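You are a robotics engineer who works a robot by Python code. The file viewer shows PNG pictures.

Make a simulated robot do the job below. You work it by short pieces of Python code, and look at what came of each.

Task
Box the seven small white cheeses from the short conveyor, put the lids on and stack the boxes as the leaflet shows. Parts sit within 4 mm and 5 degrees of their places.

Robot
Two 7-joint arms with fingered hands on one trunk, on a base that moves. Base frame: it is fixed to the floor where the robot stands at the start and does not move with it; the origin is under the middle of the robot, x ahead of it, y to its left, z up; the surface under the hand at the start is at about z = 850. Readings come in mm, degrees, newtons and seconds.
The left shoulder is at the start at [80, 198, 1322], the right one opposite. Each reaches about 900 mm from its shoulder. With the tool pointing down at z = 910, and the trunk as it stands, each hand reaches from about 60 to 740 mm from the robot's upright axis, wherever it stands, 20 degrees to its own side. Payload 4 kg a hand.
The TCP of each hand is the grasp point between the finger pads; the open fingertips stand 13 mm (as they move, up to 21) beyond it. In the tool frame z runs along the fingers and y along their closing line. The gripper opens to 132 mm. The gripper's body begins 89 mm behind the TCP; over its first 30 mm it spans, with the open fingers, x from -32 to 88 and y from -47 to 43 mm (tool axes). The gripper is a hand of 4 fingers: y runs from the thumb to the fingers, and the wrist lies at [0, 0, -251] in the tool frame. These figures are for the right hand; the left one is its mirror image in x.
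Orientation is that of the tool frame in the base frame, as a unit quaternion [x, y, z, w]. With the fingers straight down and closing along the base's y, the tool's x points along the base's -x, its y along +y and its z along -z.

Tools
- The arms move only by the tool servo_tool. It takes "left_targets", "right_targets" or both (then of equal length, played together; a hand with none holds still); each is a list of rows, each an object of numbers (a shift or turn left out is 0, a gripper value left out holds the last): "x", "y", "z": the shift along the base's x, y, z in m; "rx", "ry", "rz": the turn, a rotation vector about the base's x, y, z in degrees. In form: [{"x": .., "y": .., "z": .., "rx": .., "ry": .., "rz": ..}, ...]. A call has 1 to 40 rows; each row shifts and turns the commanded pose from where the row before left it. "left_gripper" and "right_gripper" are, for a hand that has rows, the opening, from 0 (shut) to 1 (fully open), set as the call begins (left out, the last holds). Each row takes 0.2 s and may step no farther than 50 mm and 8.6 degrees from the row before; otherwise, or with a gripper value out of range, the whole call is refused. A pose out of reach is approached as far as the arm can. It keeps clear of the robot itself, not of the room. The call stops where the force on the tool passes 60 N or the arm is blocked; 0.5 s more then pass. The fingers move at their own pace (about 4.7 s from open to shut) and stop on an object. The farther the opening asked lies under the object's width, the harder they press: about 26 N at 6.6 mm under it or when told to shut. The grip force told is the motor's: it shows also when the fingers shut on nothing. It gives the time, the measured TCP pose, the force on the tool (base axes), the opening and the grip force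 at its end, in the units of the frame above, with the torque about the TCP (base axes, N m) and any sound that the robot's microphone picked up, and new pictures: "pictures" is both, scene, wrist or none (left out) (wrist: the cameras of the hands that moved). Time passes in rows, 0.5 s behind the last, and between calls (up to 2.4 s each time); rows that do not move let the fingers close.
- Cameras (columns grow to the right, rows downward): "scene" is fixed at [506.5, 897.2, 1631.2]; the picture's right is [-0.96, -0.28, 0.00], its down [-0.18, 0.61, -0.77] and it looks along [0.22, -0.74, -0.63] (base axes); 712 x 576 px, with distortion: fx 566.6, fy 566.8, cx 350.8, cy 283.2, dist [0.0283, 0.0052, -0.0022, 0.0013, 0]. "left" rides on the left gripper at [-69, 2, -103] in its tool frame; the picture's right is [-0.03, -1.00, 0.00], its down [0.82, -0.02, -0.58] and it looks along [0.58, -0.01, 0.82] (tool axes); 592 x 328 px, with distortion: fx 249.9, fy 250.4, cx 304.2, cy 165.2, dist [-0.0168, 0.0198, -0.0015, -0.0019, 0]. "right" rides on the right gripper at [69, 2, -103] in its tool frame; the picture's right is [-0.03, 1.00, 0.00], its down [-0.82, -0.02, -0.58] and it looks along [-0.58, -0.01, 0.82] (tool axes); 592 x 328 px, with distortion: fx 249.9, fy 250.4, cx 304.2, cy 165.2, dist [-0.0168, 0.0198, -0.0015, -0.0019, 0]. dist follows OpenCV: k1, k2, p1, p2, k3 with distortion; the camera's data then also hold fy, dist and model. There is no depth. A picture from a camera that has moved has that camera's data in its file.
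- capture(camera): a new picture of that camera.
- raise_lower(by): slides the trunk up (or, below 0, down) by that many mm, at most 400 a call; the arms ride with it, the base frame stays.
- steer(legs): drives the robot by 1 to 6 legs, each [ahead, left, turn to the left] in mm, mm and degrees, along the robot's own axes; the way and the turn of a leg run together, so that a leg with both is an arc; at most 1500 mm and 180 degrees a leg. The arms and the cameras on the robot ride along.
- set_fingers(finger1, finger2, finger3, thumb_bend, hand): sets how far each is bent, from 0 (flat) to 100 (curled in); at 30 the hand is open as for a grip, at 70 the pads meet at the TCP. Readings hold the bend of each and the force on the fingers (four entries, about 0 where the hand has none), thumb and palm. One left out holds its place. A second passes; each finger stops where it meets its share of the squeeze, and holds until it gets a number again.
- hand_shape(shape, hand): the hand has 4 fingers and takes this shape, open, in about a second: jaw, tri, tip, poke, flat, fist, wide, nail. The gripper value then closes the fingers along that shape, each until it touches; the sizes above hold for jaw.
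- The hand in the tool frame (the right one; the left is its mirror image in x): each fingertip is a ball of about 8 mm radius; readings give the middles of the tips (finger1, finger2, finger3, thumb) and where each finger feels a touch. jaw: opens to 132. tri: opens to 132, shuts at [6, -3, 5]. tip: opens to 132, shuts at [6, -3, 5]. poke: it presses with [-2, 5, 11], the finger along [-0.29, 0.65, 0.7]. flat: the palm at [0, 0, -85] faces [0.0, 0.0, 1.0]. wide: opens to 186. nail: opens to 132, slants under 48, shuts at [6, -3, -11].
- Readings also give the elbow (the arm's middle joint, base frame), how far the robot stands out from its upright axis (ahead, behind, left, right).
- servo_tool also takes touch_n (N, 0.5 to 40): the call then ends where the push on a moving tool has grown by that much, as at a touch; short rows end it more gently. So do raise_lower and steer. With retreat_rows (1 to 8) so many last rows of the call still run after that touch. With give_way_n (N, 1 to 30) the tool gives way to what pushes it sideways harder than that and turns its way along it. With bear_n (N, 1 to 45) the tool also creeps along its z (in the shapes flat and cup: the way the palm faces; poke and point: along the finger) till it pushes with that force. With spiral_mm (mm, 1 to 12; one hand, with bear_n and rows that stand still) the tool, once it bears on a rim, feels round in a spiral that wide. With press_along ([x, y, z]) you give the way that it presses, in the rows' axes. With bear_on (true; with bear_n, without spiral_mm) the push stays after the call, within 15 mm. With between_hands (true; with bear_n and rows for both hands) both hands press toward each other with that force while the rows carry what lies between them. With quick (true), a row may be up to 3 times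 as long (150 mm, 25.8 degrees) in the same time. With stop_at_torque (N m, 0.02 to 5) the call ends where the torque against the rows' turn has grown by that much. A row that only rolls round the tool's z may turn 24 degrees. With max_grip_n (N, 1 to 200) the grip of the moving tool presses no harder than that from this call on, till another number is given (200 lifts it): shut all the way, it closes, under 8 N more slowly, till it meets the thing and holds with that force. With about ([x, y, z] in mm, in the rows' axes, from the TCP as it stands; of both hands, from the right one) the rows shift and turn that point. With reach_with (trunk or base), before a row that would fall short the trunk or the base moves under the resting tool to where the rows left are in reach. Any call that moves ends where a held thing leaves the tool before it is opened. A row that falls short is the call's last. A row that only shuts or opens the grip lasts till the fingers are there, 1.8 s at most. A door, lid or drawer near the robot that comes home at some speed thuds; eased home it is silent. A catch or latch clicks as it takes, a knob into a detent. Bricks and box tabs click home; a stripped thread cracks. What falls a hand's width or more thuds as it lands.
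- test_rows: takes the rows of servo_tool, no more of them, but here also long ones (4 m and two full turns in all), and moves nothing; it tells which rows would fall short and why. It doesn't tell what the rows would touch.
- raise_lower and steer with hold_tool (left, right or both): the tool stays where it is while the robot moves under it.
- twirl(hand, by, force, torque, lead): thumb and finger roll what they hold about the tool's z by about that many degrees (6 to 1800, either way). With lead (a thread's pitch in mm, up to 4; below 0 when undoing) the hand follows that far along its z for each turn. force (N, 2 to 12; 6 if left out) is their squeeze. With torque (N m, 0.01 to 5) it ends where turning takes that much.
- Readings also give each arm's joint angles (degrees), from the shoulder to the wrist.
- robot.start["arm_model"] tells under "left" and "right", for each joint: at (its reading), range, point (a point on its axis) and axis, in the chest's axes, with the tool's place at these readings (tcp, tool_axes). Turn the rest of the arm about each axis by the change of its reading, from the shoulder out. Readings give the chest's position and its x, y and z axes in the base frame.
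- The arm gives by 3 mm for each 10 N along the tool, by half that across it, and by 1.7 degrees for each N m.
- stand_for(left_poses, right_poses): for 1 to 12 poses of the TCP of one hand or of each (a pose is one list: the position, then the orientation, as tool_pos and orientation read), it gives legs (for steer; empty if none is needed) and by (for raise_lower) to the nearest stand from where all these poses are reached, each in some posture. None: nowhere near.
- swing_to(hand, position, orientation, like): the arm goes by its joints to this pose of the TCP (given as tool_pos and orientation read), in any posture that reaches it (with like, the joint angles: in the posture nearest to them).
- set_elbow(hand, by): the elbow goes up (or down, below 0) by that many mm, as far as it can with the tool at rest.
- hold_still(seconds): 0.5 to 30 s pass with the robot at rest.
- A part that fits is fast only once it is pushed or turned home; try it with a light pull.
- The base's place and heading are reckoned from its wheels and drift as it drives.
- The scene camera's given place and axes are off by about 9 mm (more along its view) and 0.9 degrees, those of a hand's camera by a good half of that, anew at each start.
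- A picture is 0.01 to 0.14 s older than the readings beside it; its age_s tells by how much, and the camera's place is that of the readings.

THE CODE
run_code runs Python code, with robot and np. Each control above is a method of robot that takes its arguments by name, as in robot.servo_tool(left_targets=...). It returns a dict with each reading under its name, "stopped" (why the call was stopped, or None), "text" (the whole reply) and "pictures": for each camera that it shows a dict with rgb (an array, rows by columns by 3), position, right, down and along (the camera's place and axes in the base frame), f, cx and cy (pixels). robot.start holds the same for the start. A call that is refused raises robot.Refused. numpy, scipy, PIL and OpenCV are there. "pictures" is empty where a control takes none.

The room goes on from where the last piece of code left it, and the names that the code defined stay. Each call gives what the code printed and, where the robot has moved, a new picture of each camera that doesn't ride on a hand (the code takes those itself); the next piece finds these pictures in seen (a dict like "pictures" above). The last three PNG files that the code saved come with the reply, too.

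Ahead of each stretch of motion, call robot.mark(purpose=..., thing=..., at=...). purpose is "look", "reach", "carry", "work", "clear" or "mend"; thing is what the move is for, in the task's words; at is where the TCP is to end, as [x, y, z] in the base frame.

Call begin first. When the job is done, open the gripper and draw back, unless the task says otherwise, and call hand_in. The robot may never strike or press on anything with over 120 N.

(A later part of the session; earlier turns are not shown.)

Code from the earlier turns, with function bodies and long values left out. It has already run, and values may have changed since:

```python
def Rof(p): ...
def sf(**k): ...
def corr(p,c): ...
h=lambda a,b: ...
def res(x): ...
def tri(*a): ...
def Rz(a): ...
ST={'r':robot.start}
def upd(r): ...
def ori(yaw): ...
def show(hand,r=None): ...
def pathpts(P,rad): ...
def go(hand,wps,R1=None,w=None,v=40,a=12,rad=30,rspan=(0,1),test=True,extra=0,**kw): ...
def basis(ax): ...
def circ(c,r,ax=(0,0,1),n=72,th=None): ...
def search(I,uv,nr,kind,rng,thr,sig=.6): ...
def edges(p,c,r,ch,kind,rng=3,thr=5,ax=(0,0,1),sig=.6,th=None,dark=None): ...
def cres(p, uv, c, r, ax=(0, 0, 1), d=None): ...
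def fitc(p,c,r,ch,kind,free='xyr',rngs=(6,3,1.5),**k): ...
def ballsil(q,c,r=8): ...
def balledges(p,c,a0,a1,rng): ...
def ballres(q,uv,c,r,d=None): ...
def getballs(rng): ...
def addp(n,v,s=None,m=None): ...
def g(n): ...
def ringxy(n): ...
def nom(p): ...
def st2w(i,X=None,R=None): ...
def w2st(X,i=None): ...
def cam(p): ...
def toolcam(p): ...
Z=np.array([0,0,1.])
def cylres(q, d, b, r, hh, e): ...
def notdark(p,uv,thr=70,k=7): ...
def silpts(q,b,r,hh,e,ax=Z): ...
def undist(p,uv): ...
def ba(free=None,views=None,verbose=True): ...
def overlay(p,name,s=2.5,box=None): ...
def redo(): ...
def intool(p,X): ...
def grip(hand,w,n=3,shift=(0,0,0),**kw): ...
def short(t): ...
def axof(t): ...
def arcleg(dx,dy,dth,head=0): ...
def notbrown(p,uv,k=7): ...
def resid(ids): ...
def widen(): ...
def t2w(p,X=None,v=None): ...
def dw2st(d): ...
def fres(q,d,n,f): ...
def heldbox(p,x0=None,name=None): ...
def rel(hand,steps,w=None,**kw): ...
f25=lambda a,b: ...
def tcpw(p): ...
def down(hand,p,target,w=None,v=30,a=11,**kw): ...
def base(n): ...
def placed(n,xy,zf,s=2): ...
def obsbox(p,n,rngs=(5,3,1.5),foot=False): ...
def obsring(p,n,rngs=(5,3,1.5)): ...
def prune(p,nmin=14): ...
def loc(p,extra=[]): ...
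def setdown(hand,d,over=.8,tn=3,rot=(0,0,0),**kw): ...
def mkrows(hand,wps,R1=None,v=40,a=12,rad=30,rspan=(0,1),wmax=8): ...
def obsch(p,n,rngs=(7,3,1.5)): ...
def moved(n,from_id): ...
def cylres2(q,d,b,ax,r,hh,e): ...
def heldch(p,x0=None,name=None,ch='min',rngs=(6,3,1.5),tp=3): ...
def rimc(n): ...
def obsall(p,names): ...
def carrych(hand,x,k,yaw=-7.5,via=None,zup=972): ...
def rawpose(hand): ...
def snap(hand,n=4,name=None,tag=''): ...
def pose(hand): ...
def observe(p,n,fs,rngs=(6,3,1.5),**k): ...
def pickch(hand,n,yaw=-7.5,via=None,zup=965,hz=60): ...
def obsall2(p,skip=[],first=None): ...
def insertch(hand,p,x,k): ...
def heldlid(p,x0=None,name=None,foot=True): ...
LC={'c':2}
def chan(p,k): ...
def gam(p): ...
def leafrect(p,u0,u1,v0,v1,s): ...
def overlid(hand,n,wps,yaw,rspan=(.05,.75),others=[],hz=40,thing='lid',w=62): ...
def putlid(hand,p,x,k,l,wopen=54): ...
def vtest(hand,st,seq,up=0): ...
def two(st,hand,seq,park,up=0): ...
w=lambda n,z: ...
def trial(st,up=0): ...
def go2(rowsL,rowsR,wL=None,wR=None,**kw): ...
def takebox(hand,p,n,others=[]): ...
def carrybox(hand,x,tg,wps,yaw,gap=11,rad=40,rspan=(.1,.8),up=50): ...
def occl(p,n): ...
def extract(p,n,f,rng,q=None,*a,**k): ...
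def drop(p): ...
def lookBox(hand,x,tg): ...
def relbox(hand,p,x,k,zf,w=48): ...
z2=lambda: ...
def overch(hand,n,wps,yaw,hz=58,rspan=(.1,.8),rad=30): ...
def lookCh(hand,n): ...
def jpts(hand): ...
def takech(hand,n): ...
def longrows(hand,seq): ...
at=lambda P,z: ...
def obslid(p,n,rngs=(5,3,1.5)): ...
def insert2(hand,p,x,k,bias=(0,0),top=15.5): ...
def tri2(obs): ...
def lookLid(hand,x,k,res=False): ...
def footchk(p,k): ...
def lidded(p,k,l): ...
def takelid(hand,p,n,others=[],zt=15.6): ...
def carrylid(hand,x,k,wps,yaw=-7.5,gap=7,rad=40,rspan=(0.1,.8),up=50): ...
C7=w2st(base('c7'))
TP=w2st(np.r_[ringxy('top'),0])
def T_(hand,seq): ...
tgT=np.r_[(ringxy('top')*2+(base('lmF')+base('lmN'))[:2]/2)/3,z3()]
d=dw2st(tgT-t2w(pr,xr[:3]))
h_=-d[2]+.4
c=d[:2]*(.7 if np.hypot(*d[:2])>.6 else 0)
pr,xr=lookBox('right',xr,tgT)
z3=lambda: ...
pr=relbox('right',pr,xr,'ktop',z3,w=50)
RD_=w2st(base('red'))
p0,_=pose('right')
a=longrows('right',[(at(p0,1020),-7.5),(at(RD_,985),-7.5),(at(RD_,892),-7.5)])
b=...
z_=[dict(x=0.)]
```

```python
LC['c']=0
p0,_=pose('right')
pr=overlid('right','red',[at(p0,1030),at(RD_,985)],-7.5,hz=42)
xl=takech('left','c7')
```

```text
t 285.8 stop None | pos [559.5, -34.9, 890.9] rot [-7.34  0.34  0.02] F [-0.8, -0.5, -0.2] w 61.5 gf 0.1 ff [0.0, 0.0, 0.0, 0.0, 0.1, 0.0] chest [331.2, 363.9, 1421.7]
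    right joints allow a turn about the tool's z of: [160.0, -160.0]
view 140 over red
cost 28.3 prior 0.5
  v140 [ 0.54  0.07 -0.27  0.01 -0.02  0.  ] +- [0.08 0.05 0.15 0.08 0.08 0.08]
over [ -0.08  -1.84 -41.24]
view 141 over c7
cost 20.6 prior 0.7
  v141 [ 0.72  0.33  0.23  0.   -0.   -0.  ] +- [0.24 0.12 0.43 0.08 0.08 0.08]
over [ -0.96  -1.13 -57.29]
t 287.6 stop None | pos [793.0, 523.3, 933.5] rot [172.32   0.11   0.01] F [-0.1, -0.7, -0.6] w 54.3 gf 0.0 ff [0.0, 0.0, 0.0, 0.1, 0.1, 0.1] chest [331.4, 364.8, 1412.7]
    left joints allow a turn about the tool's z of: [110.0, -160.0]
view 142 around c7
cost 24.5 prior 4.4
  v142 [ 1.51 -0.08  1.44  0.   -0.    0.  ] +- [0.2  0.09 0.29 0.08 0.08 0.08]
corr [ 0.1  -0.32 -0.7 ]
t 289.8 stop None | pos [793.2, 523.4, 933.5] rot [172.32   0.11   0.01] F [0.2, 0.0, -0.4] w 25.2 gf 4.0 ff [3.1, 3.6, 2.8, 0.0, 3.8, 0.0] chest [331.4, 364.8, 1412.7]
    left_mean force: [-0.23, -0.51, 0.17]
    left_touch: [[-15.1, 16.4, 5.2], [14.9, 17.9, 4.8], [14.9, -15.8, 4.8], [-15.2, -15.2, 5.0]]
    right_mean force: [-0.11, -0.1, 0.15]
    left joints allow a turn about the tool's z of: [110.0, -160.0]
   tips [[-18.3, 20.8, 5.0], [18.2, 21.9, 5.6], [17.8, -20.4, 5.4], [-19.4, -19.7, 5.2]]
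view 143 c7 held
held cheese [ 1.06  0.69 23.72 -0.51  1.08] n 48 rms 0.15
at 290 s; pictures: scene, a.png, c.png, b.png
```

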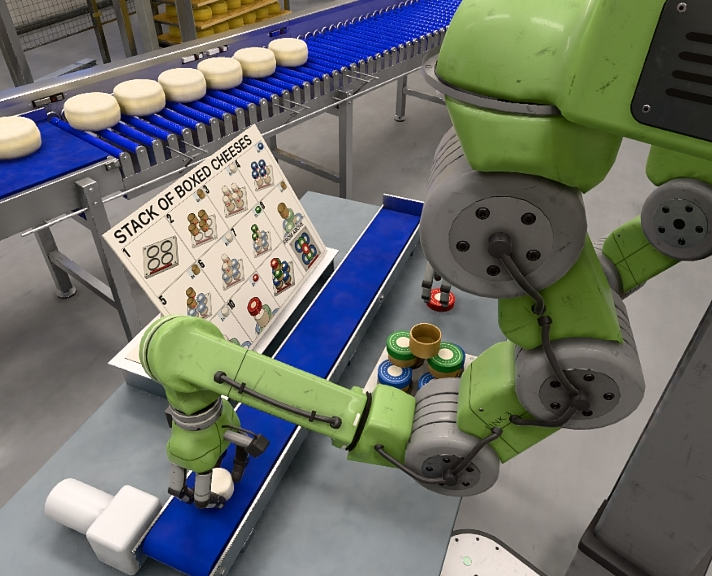

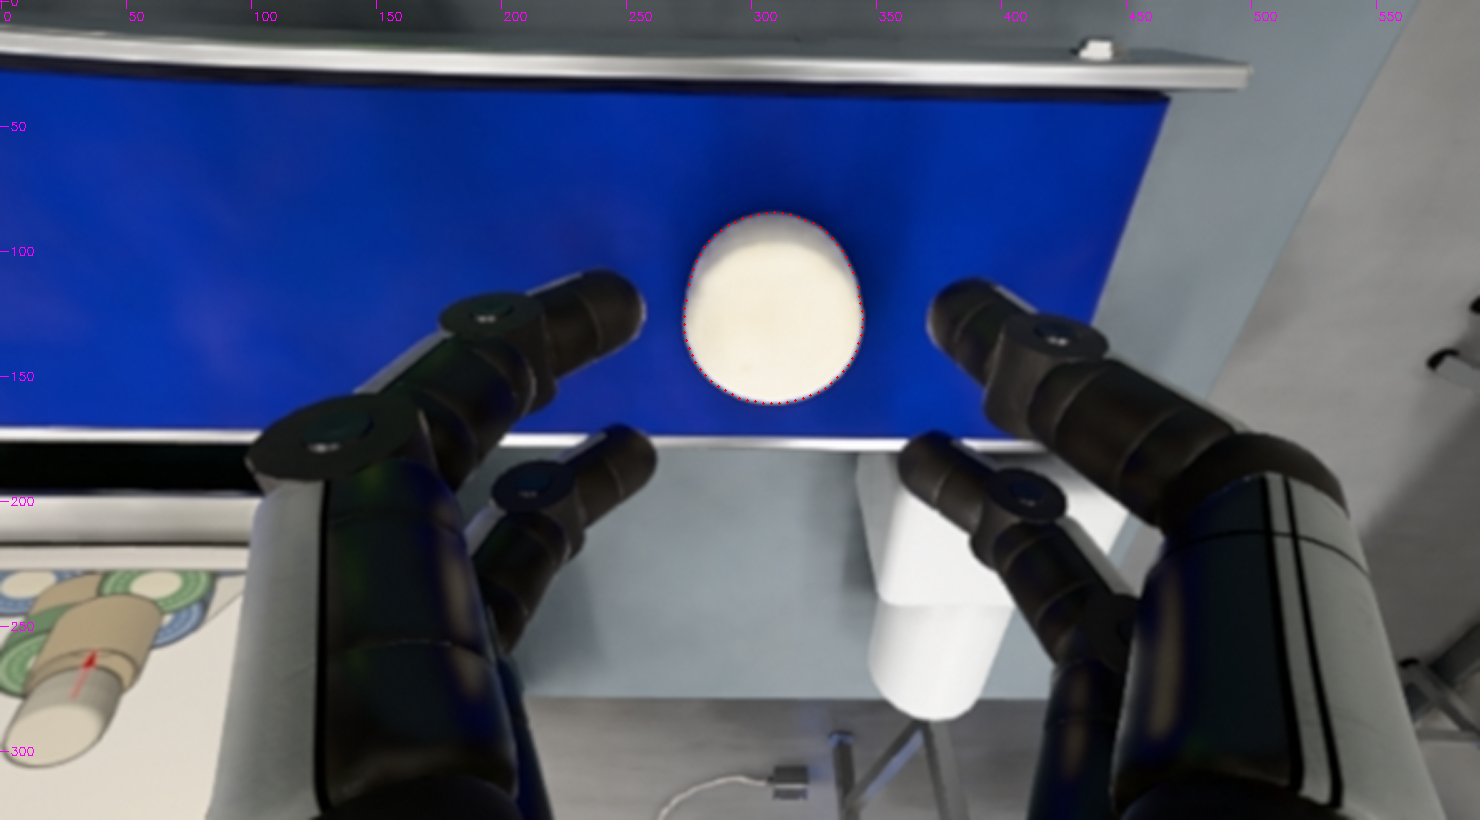

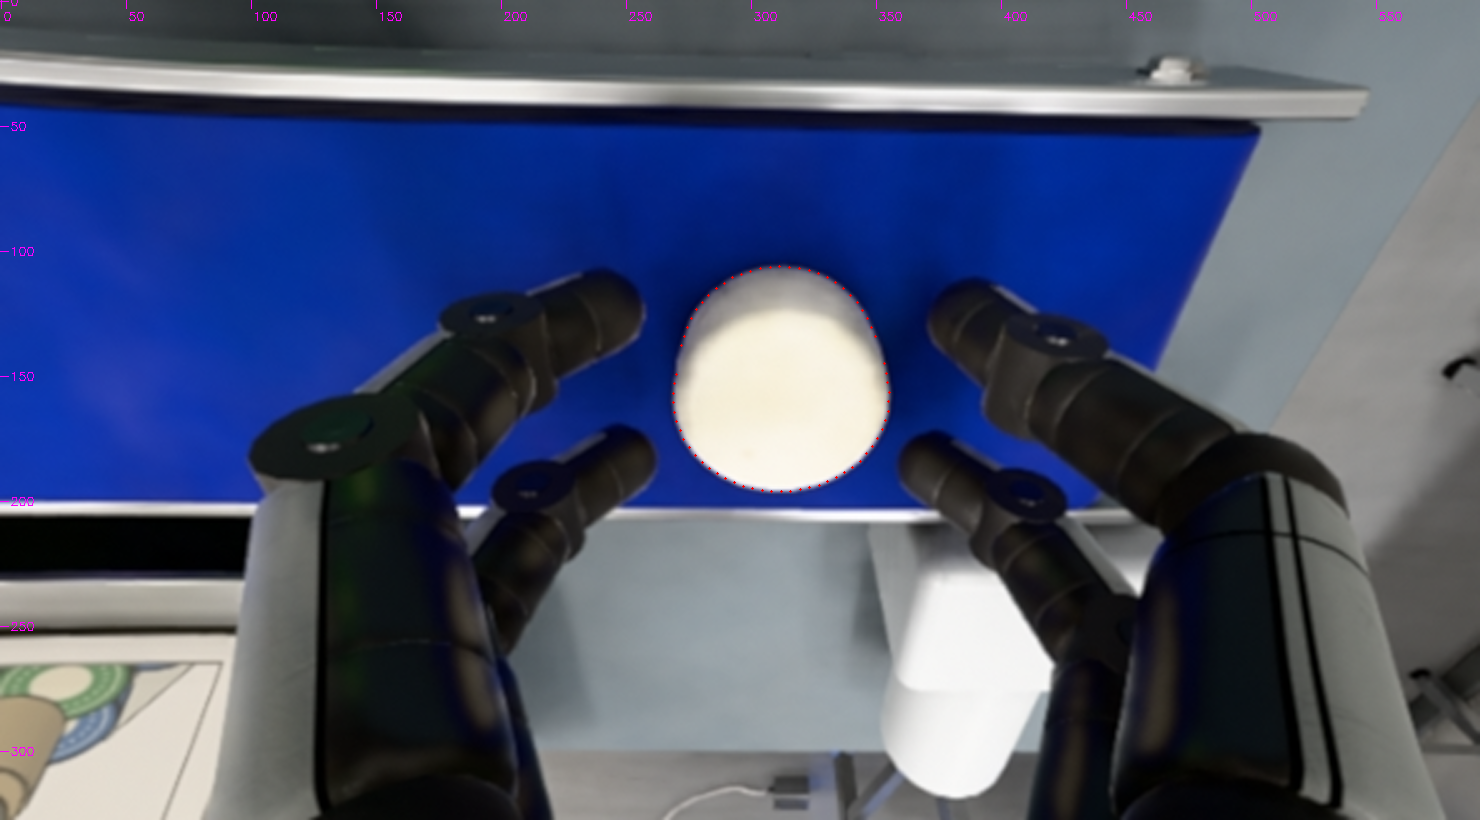

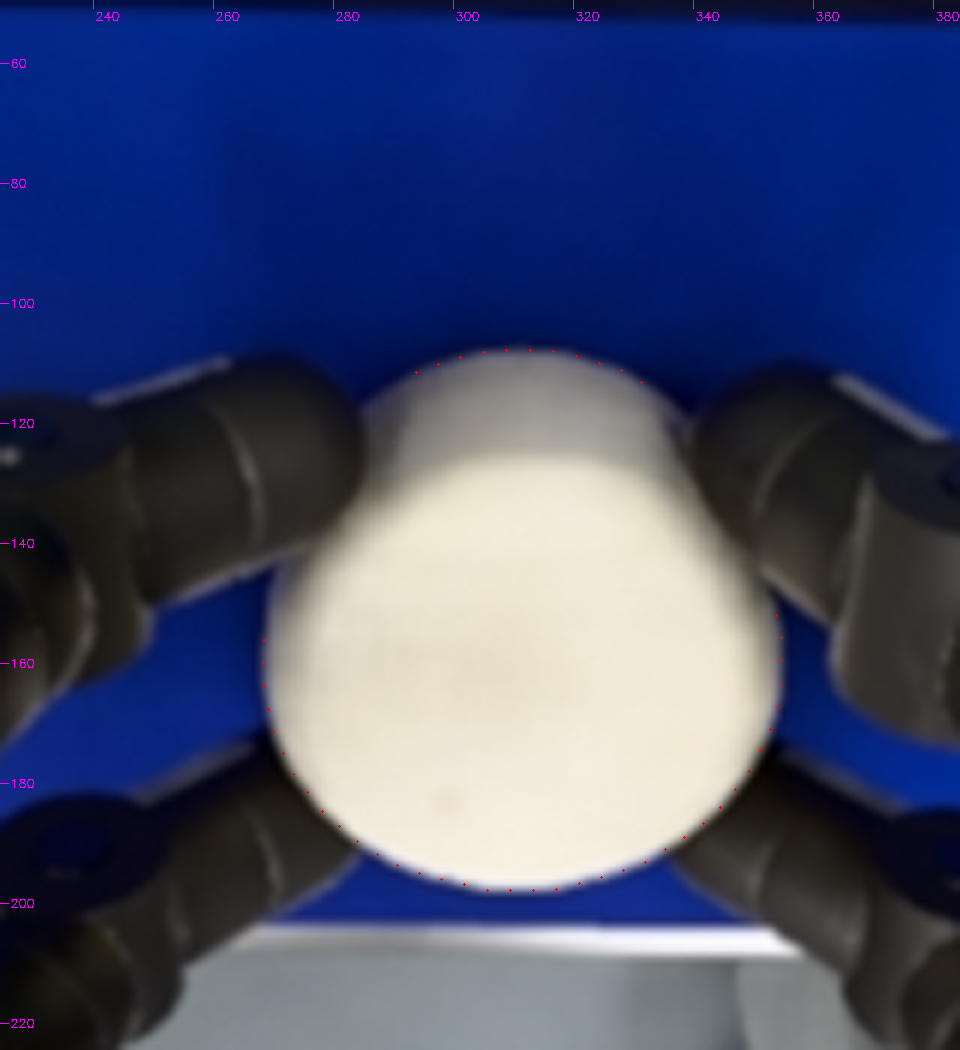

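```python
p0,_=pose('left'); T=w2st(rimc('ktop'))+Z*9-ori(172.5).apply(xl[:3])
robot.mark(purpose='carry',thing='cheese',at=list((T-Z*17).round()))
go('left',[at(p0,978),[755,385,1003],T+Z*32,T],ori(172.5),rad=26,v=42,a=(11,6),extra=1)
pl=snap('left',4,None,'cheese low'); xl=heldch(pl,xl,'b.png'); obsall2(pl,['ktop']); resid([pl['id']])
print('to go',rimc('ktop')-t2w(pl,xl[:3])); overlay(pl,'a.png'); footchk(pl,'ktop')
```

```text
t 293.5 stop None | pos [560.7, 190.7, 1003.5] rot [172.32   0.11   0.12] F [-0.6, -0.4, 0.2] w 24.5 gf 3.6 ff [3.4, 3.5, 3.0, 0.1, 3.6, 0.1] chest [330.5, 363.9, 1415.9]
    left_touch: [[-14.9, 16.6, 4.9], [14.8, 16.9, 5.6], [15.0, -15.1, 4.3], [-14.7, -13.7, 4.9]]
    left joints allow a turn about the tool's z of: [280.0, -80.0]
view 144 cheese low
held cheese [ 0.99  0.96 24.08 -0.53  0.65] n 48 rms 0.2
  no 144 lFR lout 7
  no 144 lFR l1 8
  no 144 lFL lout 3
  no 144 lFL l1 0
  no 144 lmF lout 0
  no 144 lmF l1 0
  no 144 lmN lout 7
cost 44.2 prior 9.3
cost 44.2 prior 9.3
  v144 [ 1.3   0.87  1.27  0.11 -0.11 -0.1 ] +- [0.1  0.07 0.12 0.03 0.06 0.02]
(144, 'red', 'lout') 28 m -0.15 s 0.12
(144, 'red', 'l1') 40 m -0.04 s 0.07
(144, 'lNR', 'lout') 23 m -0.25 s 0.12
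(144, 'lNR', 'l1') 46 m -0.02 s 0.09
(144, 'lNL', 'lout') 26 m -0.16 s 0.12
(144, 'lNL', 'l1') 41 m 0.05 s 0.07
(144, 'lmN', 'l1') 53 m -0.05 s 0.09
to go [ -0.54   1.64 -10.33]
foot says shift [ 0.04 -0.08] 37 0.38
at 294 s; pictures: scene, b.png, a.png
```

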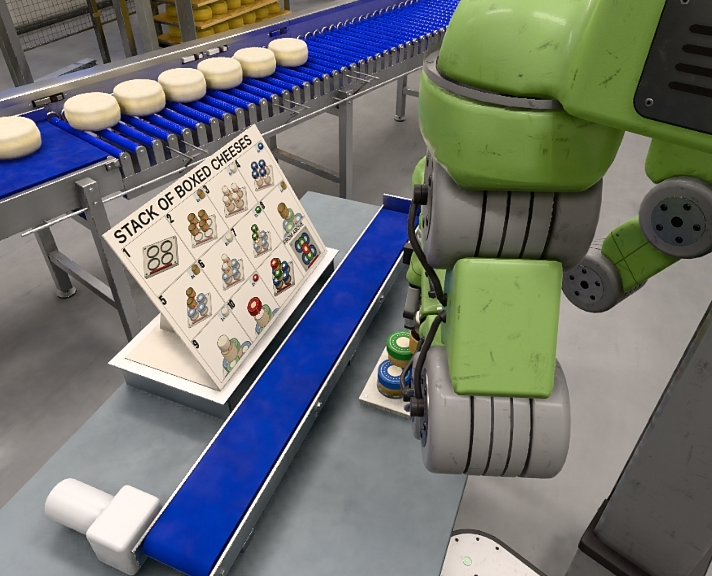

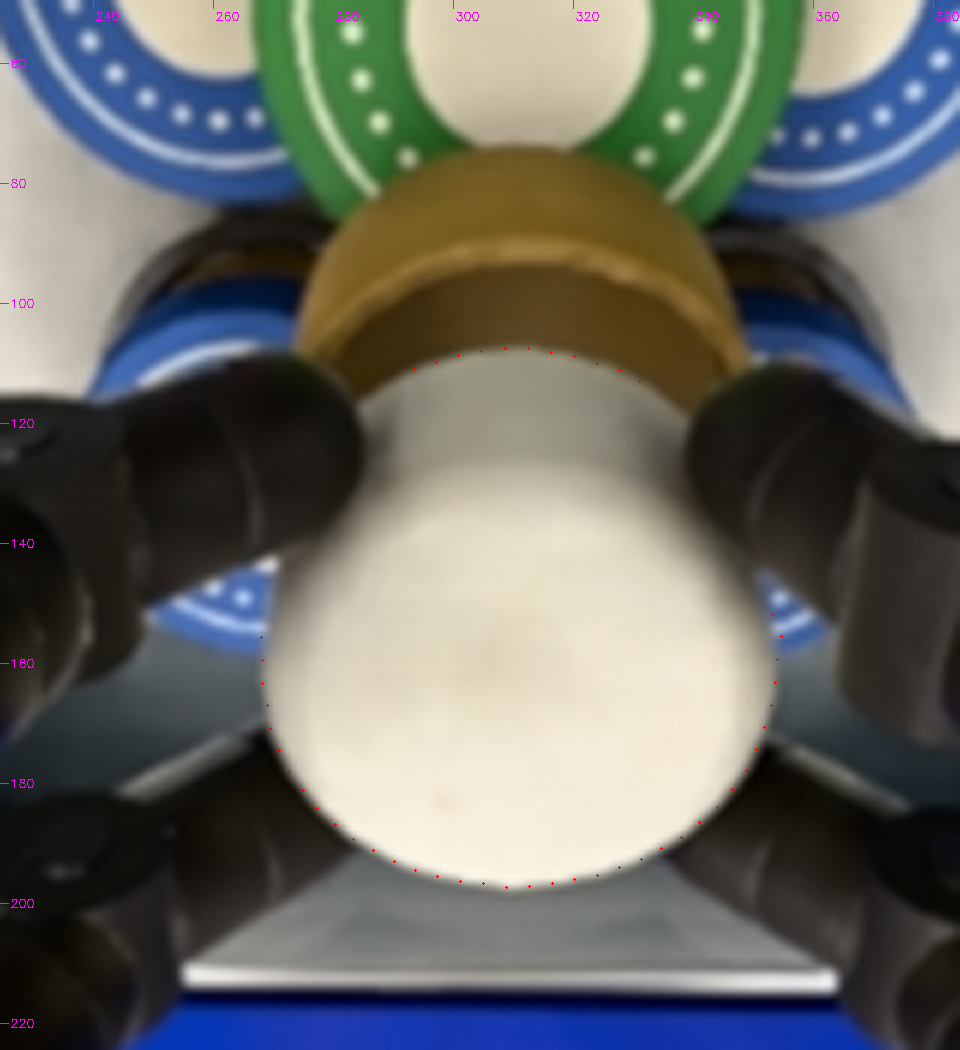

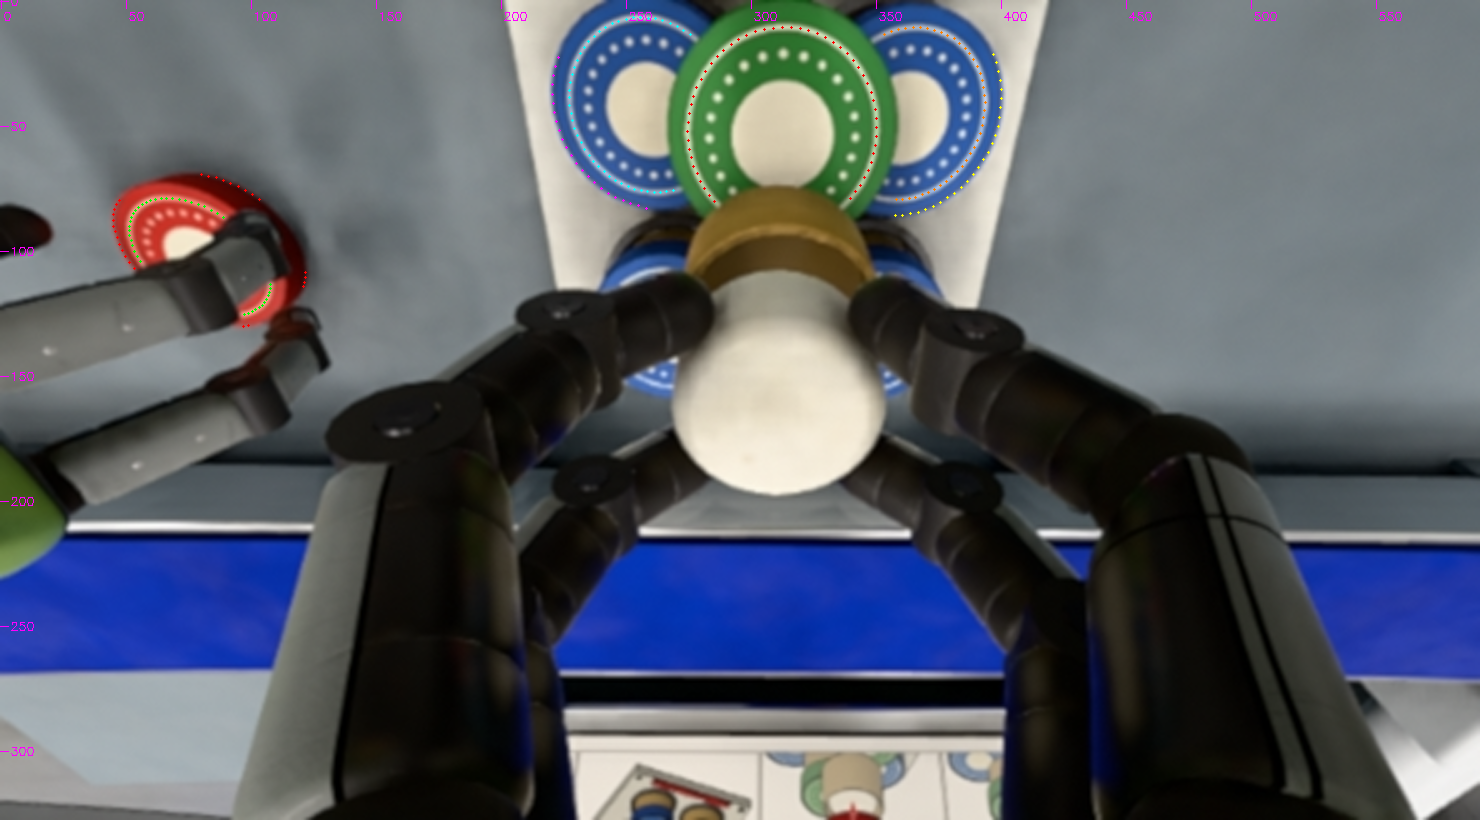

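```python
pl=insert2('left',pl,xl,'ktop',top=16)
```

```text
t 294.4 stop None | pos [562.2, 192.5, 993.4] rot [172.32   0.11   0.12] F [0.5, 0.3, 0.0] w 24.5 gf 3.8 ff [3.4, 3.4, 3.0, 0.0, 3.6, 0.0] chest [330.6, 364.7, 1417.8]
    left_touch: [[-15.7, 15.4, 4.9], [15.2, 17.2, 5.5], [15.3, -14.9, 4.8], [-15.1, -14.7, 4.8]]
    left joints allow a turn about the tool's z of: [280.0, -80.0]
view 145 cheese at rim
  no 145 lFR lout 8
  no 145 lFR l1 7
  no 145 lFL lout 3
  no 145 lFL l1 1
  no 145 lmF lout 0
  no 145 lmF l1 0
cost 39.4 prior 4.1
cost 39.4 prior 4.1
  v145 [ 0.12 -0.23  1.53  0.02 -0.1   0.01] +- [0.09 0.06 0.11 0.03 0.06 0.02]
at rim [-0.04  0.61 -0.56]
t 295.6 stop None | pos [561.5, 192.3, 984.3] rot [172.32   0.11   0.01] F [0.4, -0.2, -0.4] w 24.5 gf 4.7 ff [3.4, 4.1, 2.9, 0.0, 3.5, 0.0] chest [330.6, 364.8, 1417.4]
    left_touch: [[-15.1, 15.6, 4.7], [15.3, 18.1, 7.0], [15.0, -14.1, 5.0], [-15.3, -13.7, 4.8]]
    left joints allow a turn about the tool's z of: [280.0, -80.0]
view 146 cheese in
  no 146 lFR lout 9
  no 146 lFR l1 7
  no 146 lFL lout 3
  no 146 lFL l1 1
  no 146 lmF lout 0
  no 146 lmF l1 0
  no 146 lmN lout 11
cost 34.7 prior 6.3
cost 34.7 prior 6.3
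  v146 [ 0.94  1.04  1.22  0.12 -0.04  0.04] +- [0.08 0.05 0.1  0.03 0.06 0.02]
in by [-0.72  0.14  8.9 ]
t 297.0 stop None | pos [561.5, 192.3, 984.1] rot [172.32   0.11   0.12] F [0.1, 0.3, 0.2] w 43.3 gf 0.1 ff [0.0, 0.1, 0.0, 0.0, 0.0, 0.0] chest [330.6, 364.8, 1417.4]
    left joints allow a turn about the tool's z of: [280.0, -80.0]
view 147 cheese released
  no 147 lFR lout 10
  no 147 lFR l1 14
  no 147 lmN lout 11
cost 42.8 prior 7.4
cost 42.8 prior 7.4
  v147 [1.01 1.07 1.23 0.14 0.03 0.05] +- [0.07 0.05 0.08 0.03 0.05 0.02]
cost 48.0 prior 7.8
  v147 [0.99 1.06 1.28 0.15 0.02 0.05] +- [0.07 0.05 0.08 0.03 0.05 0.02]
  ktop [559.53 188.94] +- [0.1  0.08]
box moved [ 0.2  -0.51  0.  ]
(147, 'red', 'lout') 30 m -0.16 s 0.13
(147, 'red', 'l1') 41 m -0.04 s 0.03
(147, 'lNR', 'lout') 24 m -0.21 s 0.12
(147, 'lNR', 'l1') 38 m 0.06 s 0.04
(147, 'lNL', 'lout') 26 m -0.19 s 0.18
(147, 'lNL', 'l1') 41 m 0.00 s 0.06
(147, 'lmF', 'lout') 14 m 0.29 s 0.31
(147, 'lmF', 'l1') 15 m 0.07 s 0.14
(147, 'lmN', 'l1') 53 m -0.01 s 0.08
(147, 'ktop', 'rimin') 37 m -0.31 s 0.17
at 297 s; pictures: scene, a.png, c.png
```

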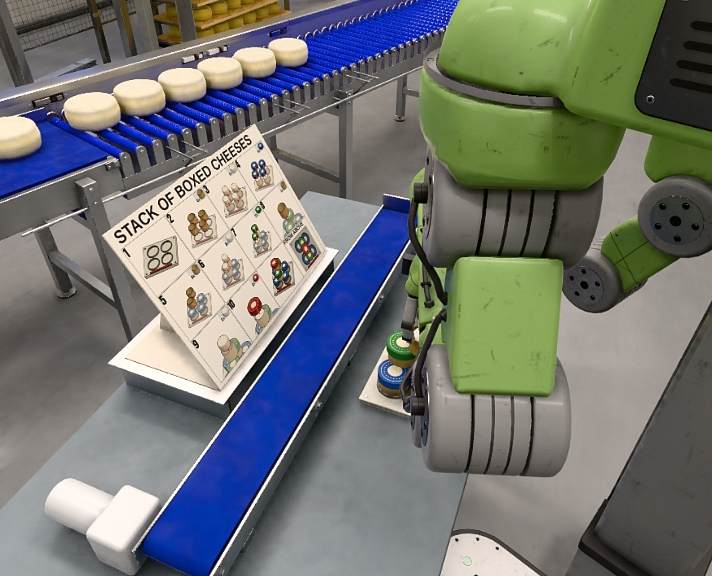

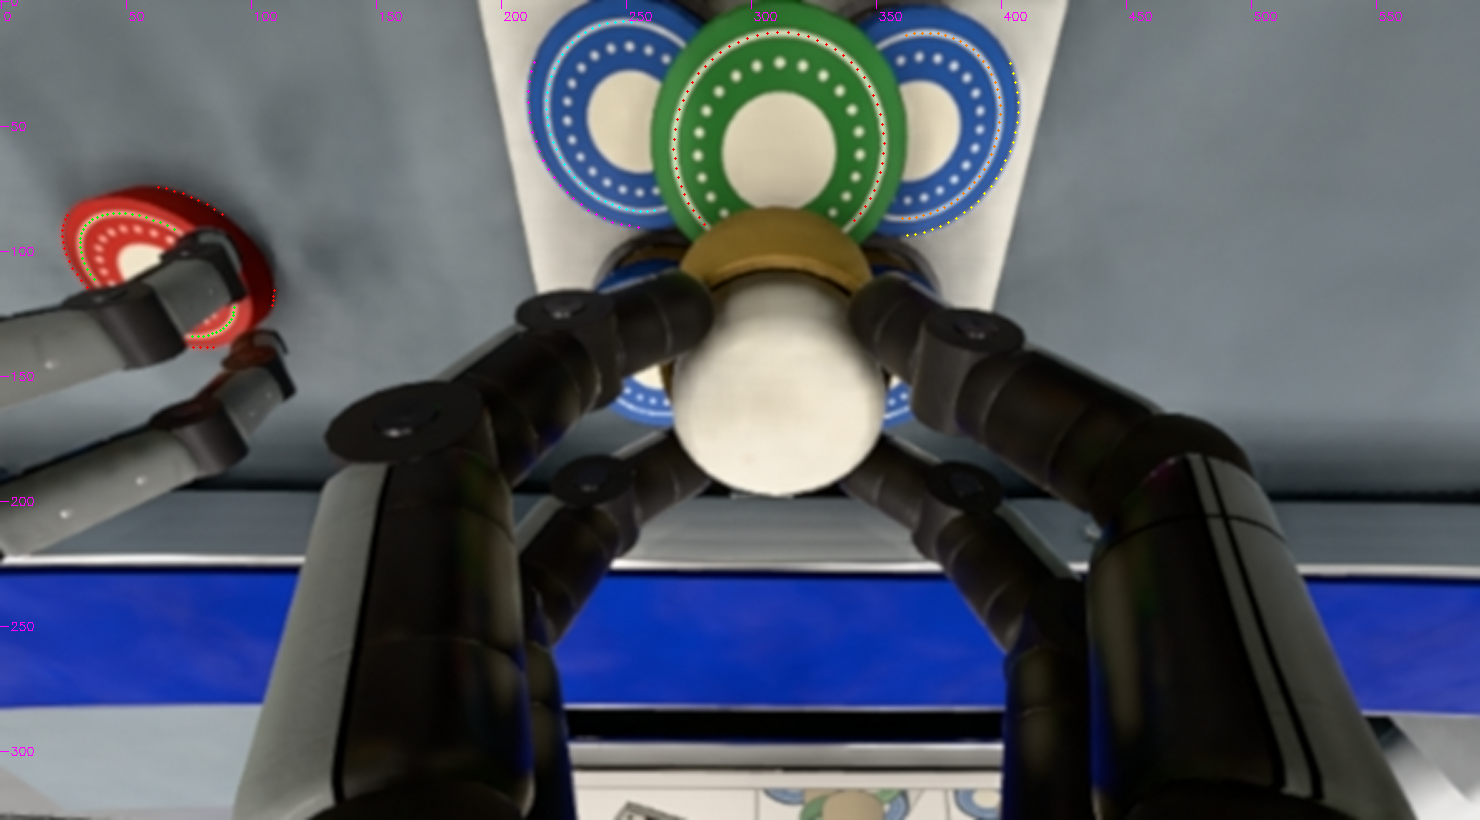

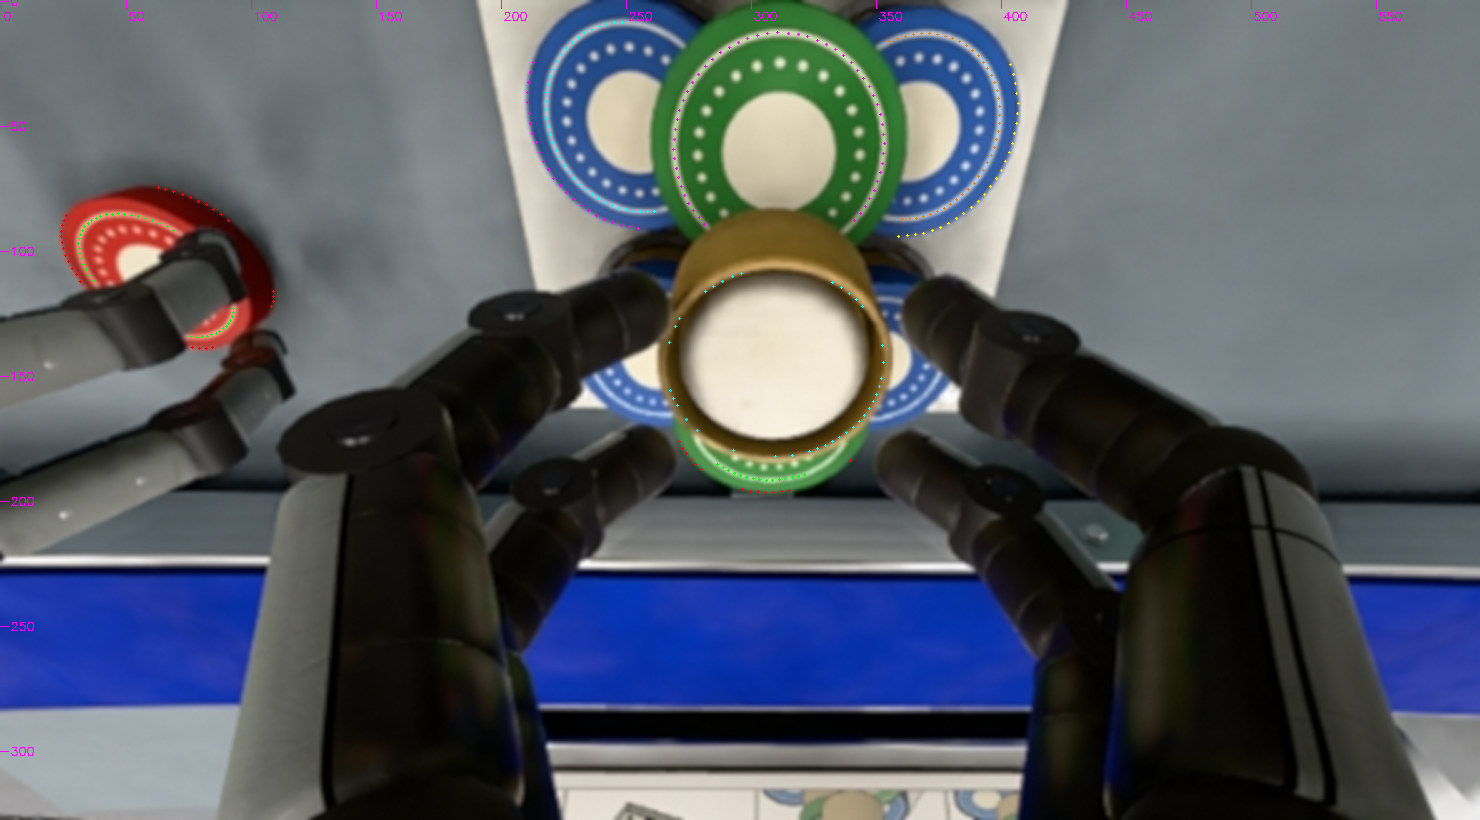

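```python
p0,_=pose('left'); print(ST['r']['left_joint angles'])
for P,yaw in (([745,385,1035],55),([735,385,1025],55),([760,390,1030],55),([760,390,1030],82.5)):
    rows=mkrows('left',[at(p0,1030),P],ori(yaw),45,(11,7),25,(.15,1))
    a=longrows('right',[(at(RD_,866),-7.5),(at(RD_,1000),-7.5),(at(TP,1030),-7.5),(at(TP,972),-7.5),(at(TP,1040),-7.5),([560,20,1050],-7.5)])
    t=robot.test_rows(left_targets=rows+z_*len(a),right_targets=z_*len(rows)+a)['text']
    print(P,yaw,len(rows),t.split('\n')[0][:260])
```

```text
[-50.3, -30.4, 58.8, 86.1, 115.7, 152.9, 95.3]
[745, 385, 1035] 55 18 every row is in reach
[735, 385, 1025] 55 18 every row is in reach
[760, 390, 1030] 55 18 every row is in reach
[760, 390, 1030] 82.5 14 every row is in reach
at 297 s; pictures: scene
```

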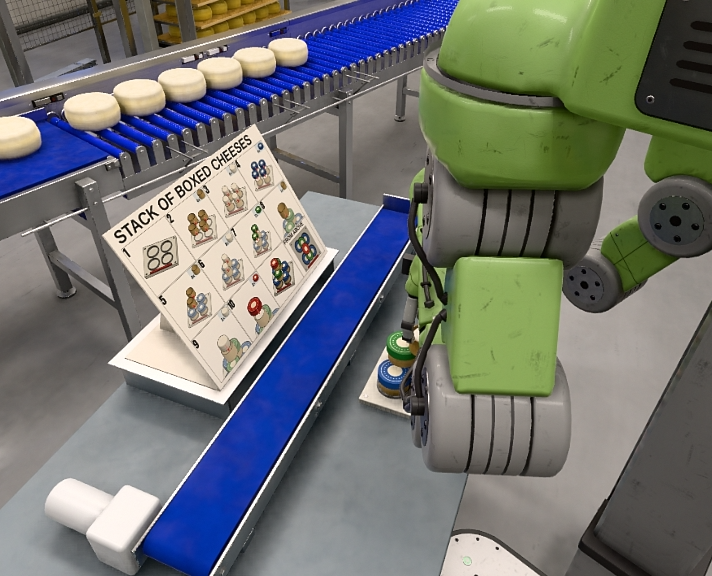

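```python
robot.mark(purpose='clear',thing='cheese',at=[735,385,1020])
go('left',[at(p0,1032),[735,385,1020]],ori(172.5),w=62,rad=25,v=45,a=(11,8))
pr=snap('right',4,None,'over red'); obslid(pr,'red',(8,3,1.5)); loc(pr); d=base('red')-tcpw(pr); print(d); assert np.hypot(*d[:2])<4
robot.mark(purpose='reach',thing='lid',at=list((RD_+Z*15).round()))
xr=takelid('right',pr,'red',zt=15.3)
```

```text
t 299.8 stop None | pos [733.0, 386.6, 1019.5] rot [172.78  -0.11  -0.01] F [-0.7, 0.4, -0.4] w 61.2 gf 0.1 ff [0.1, 0.0, 0.1, 0.0, 0.0, 0.0] chest [330.1, 364.7, 1418.9]
    left joints allow a turn about the tool's z of: [230.0, -130.0]
view 148 over red
cost 29.9 prior 1.9
  v148 [ 1.22  0.34 -0.36  0.01 -0.03  0.  ] +- [0.08 0.05 0.15 0.08 0.08 0.08]
[  0.02  -1.47 -40.9 ]
t 300.9 stop None | pos [560.5, -37.9, 865.9] rot [-7.34  0.34  0.02] F [-0.5, -0.8, -0.5] w 61.5 gf 0.0 ff [0.1, 0.0, 0.0, 0.0, 0.0, 0.1] chest [331.4, 365.0, 1411.4]
    right joints allow a turn about the tool's z of: [160.0, -190.0]
view 149 around red
cost 30.2 prior 3.2
  v149 [-1.22  0.89 -0.88 -0.01 -0.02  0.  ] +- [0.09 0.04 0.13 0.08 0.08 0.08]
corr [ 0.68  0.31 -0.59]
t 302.7 stop None | pos [560.9, -38.1, 865.1] rot [-7.34  0.23  0.01] F [-0.4, 0.4, -0.8] w 45.9 gf 3.2 ff [2.5, 2.5, 2.6, 0.0, 2.3, 0.0] chest [331.4, 365.0, 1411.4]
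    left_mean force: [0.01, -0.14, -0.33]
    right_mean force: [0.06, -0.32, -0.27]
    right_touch: [[14.7, 24.7, 5.3], [-15.0, 24.6, 5.1], [-15.1, -25.4, 4.6], [15.1, -24.7, 4.8]]
    right joints allow a turn about the tool's z of: [160.0, -190.0]
   tips [[18.4, 30.9, 5.3], [-17.7, 30.3, 5.1], [-18.0, -30.8, 4.8], [18.1, -30.0, 4.9]]
view 150 red held
held lid [-0.29  0.19 15.03  0.15  0.31] n [72, 72, 21] rms 0.11
at 303 s; pictures: scene, c.png, b.png
```

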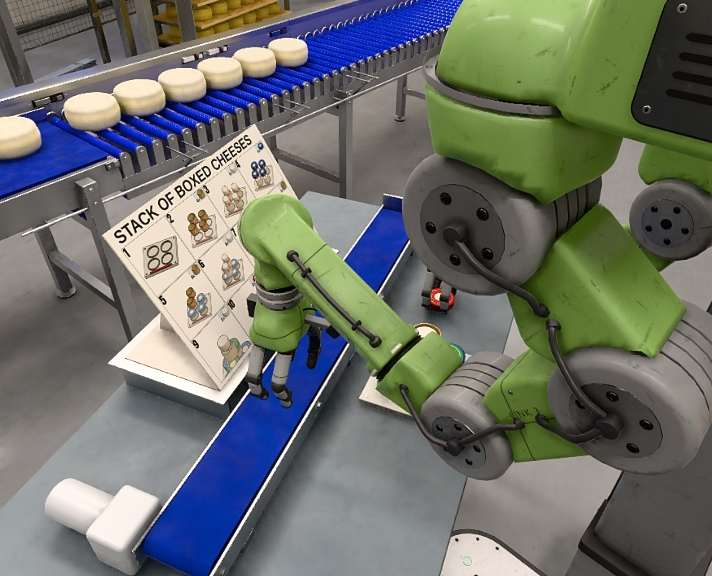

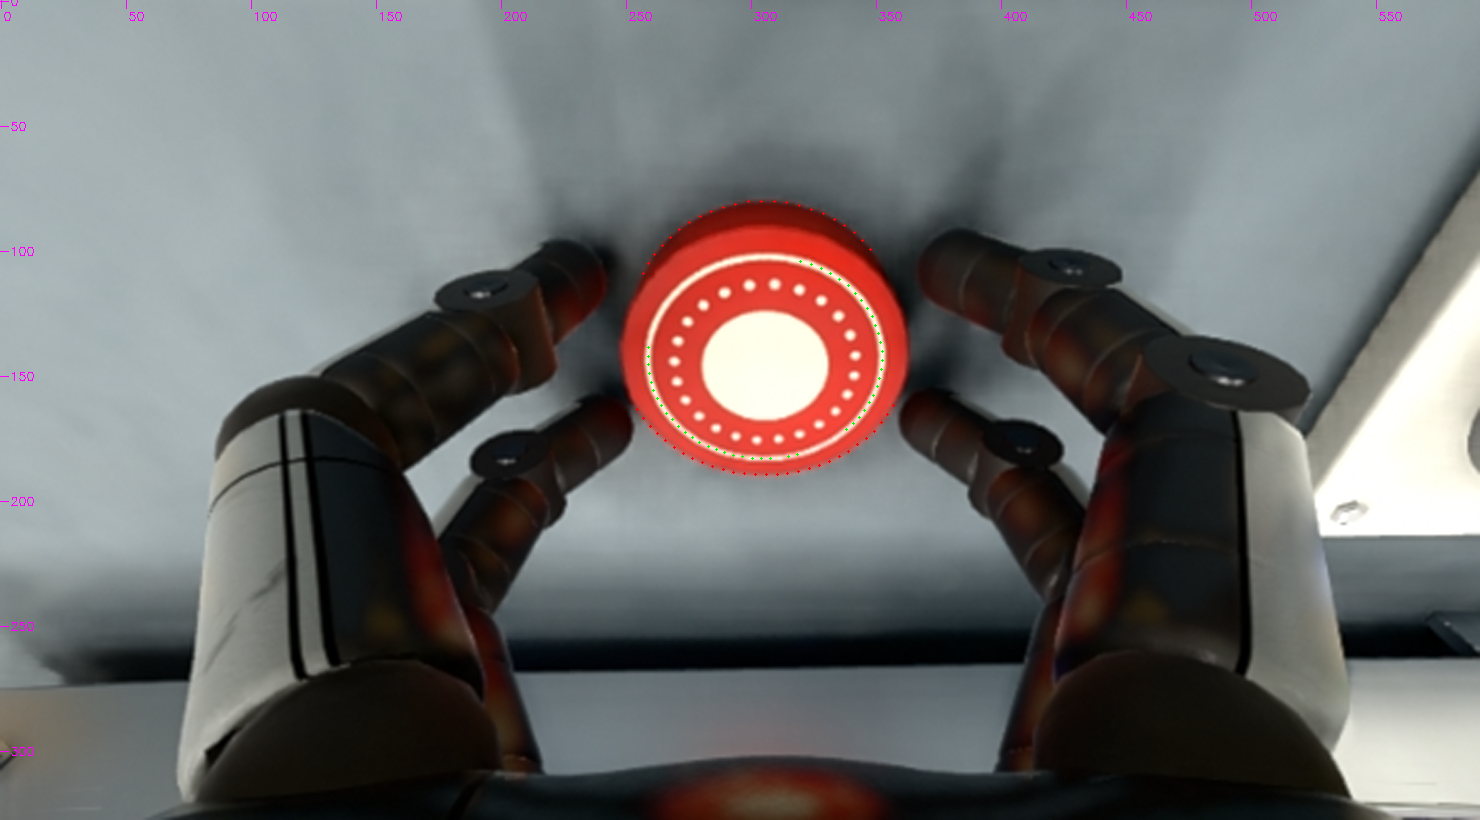

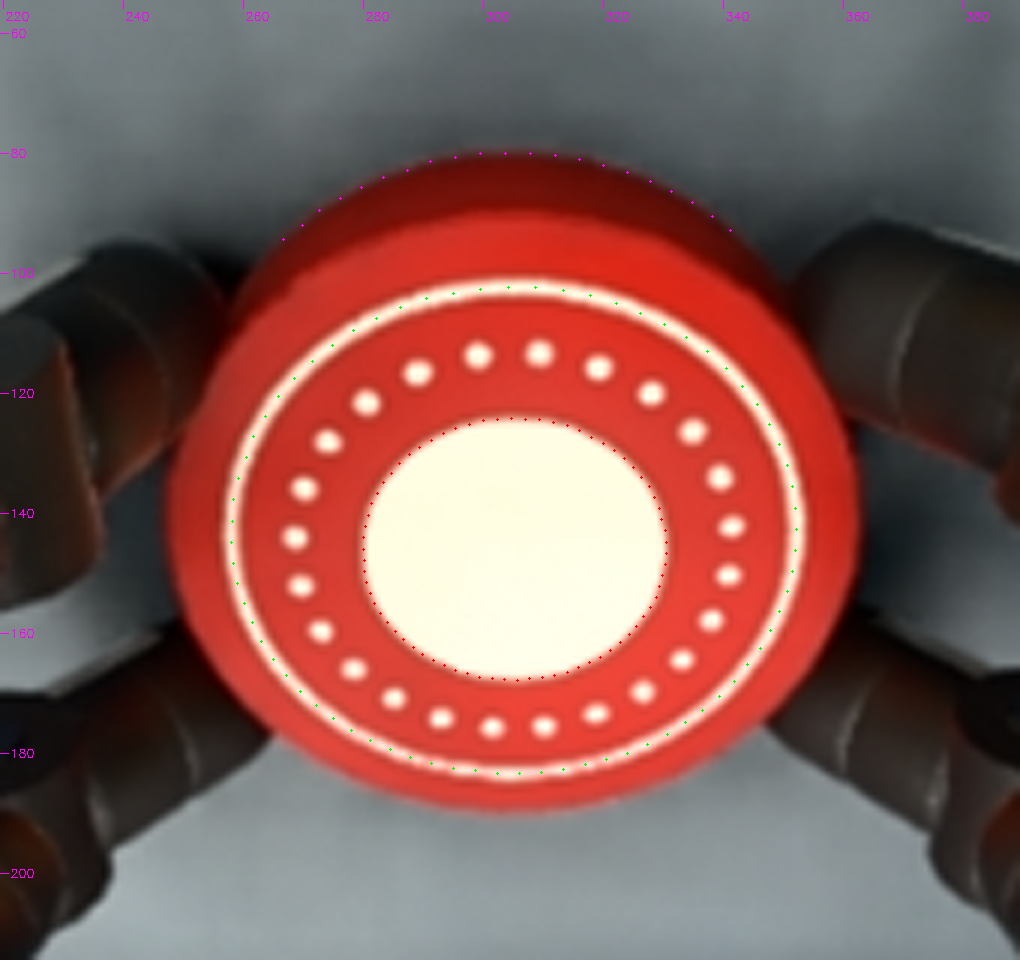

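```python
p0,_=pose('right')
pr,xr=carrylid('right',xr,'ktop',[at(p0,995)],-7.5,rad=30,up=36); resid([pr['id']]); s=footchk(pr,'ktop')
```

```text
t 306.6 stop None | pos [562.1, 191.2, 991.6] rot [-7.8  -0.24  0.1 ] F [0.1, 0.9, -0.2] w 45.8 gf 3.1 ff [2.6, 2.5, 2.7, 0.0, 2.4, 0.0] chest [331.2, 365.5, 1411.4]
    left_mean force: [0.41, -0.02, -0.29]
    right_mean force: [0.01, -0.1, 0.1]
    right_touch: [[15.4, 25.1, 4.7], [-15.4, 25.0, 4.9], [-15.7, -25.1, 5.3], [14.9, -25.5, 5.3]]
    right joints allow a turn about the tool's z of: [140.0, -230.0]
view 151 lid low
held lid [-0.3   0.18 15.03  0.15  0.32] n [72, 72, 21] rms 0.11
  no 151 lFR lout 6
  no 151 lFR l1 2
  no 151 lFL lout 7
  no 151 lFL l1 6
  no 151 lmF lout 0
  no 151 lmF l1 0
  no 151 lmN lout 9
cost 32.4 prior 6.0
cost 32.4 prior 6.0
  v151 [-0.5  -1.02  0.55  0.16  0.04 -0.02] +- [0.11 0.09 0.13 0.05 0.07 0.06]
to go [ 0.22  0.73 -8.07] [ 0.2  -0.11 57.3 ]
(151, 'lNR', 'lout') 28 m -0.01 s 0.09
(151, 'lNR', 'l1') 33 m 0.06 s 0.05
(151, 'lNL', 'lout') 25 m -0.13 s 0.18
(151, 'lNL', 'l1') 32 m -0.03 s 0.06
(151, 'lmN', 'l1') 43 m -0.01 s 0.10
foot says shift [-0.16  0.18] 37 0.33
at 307 s; pictures: scene, b.png, a.png
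```

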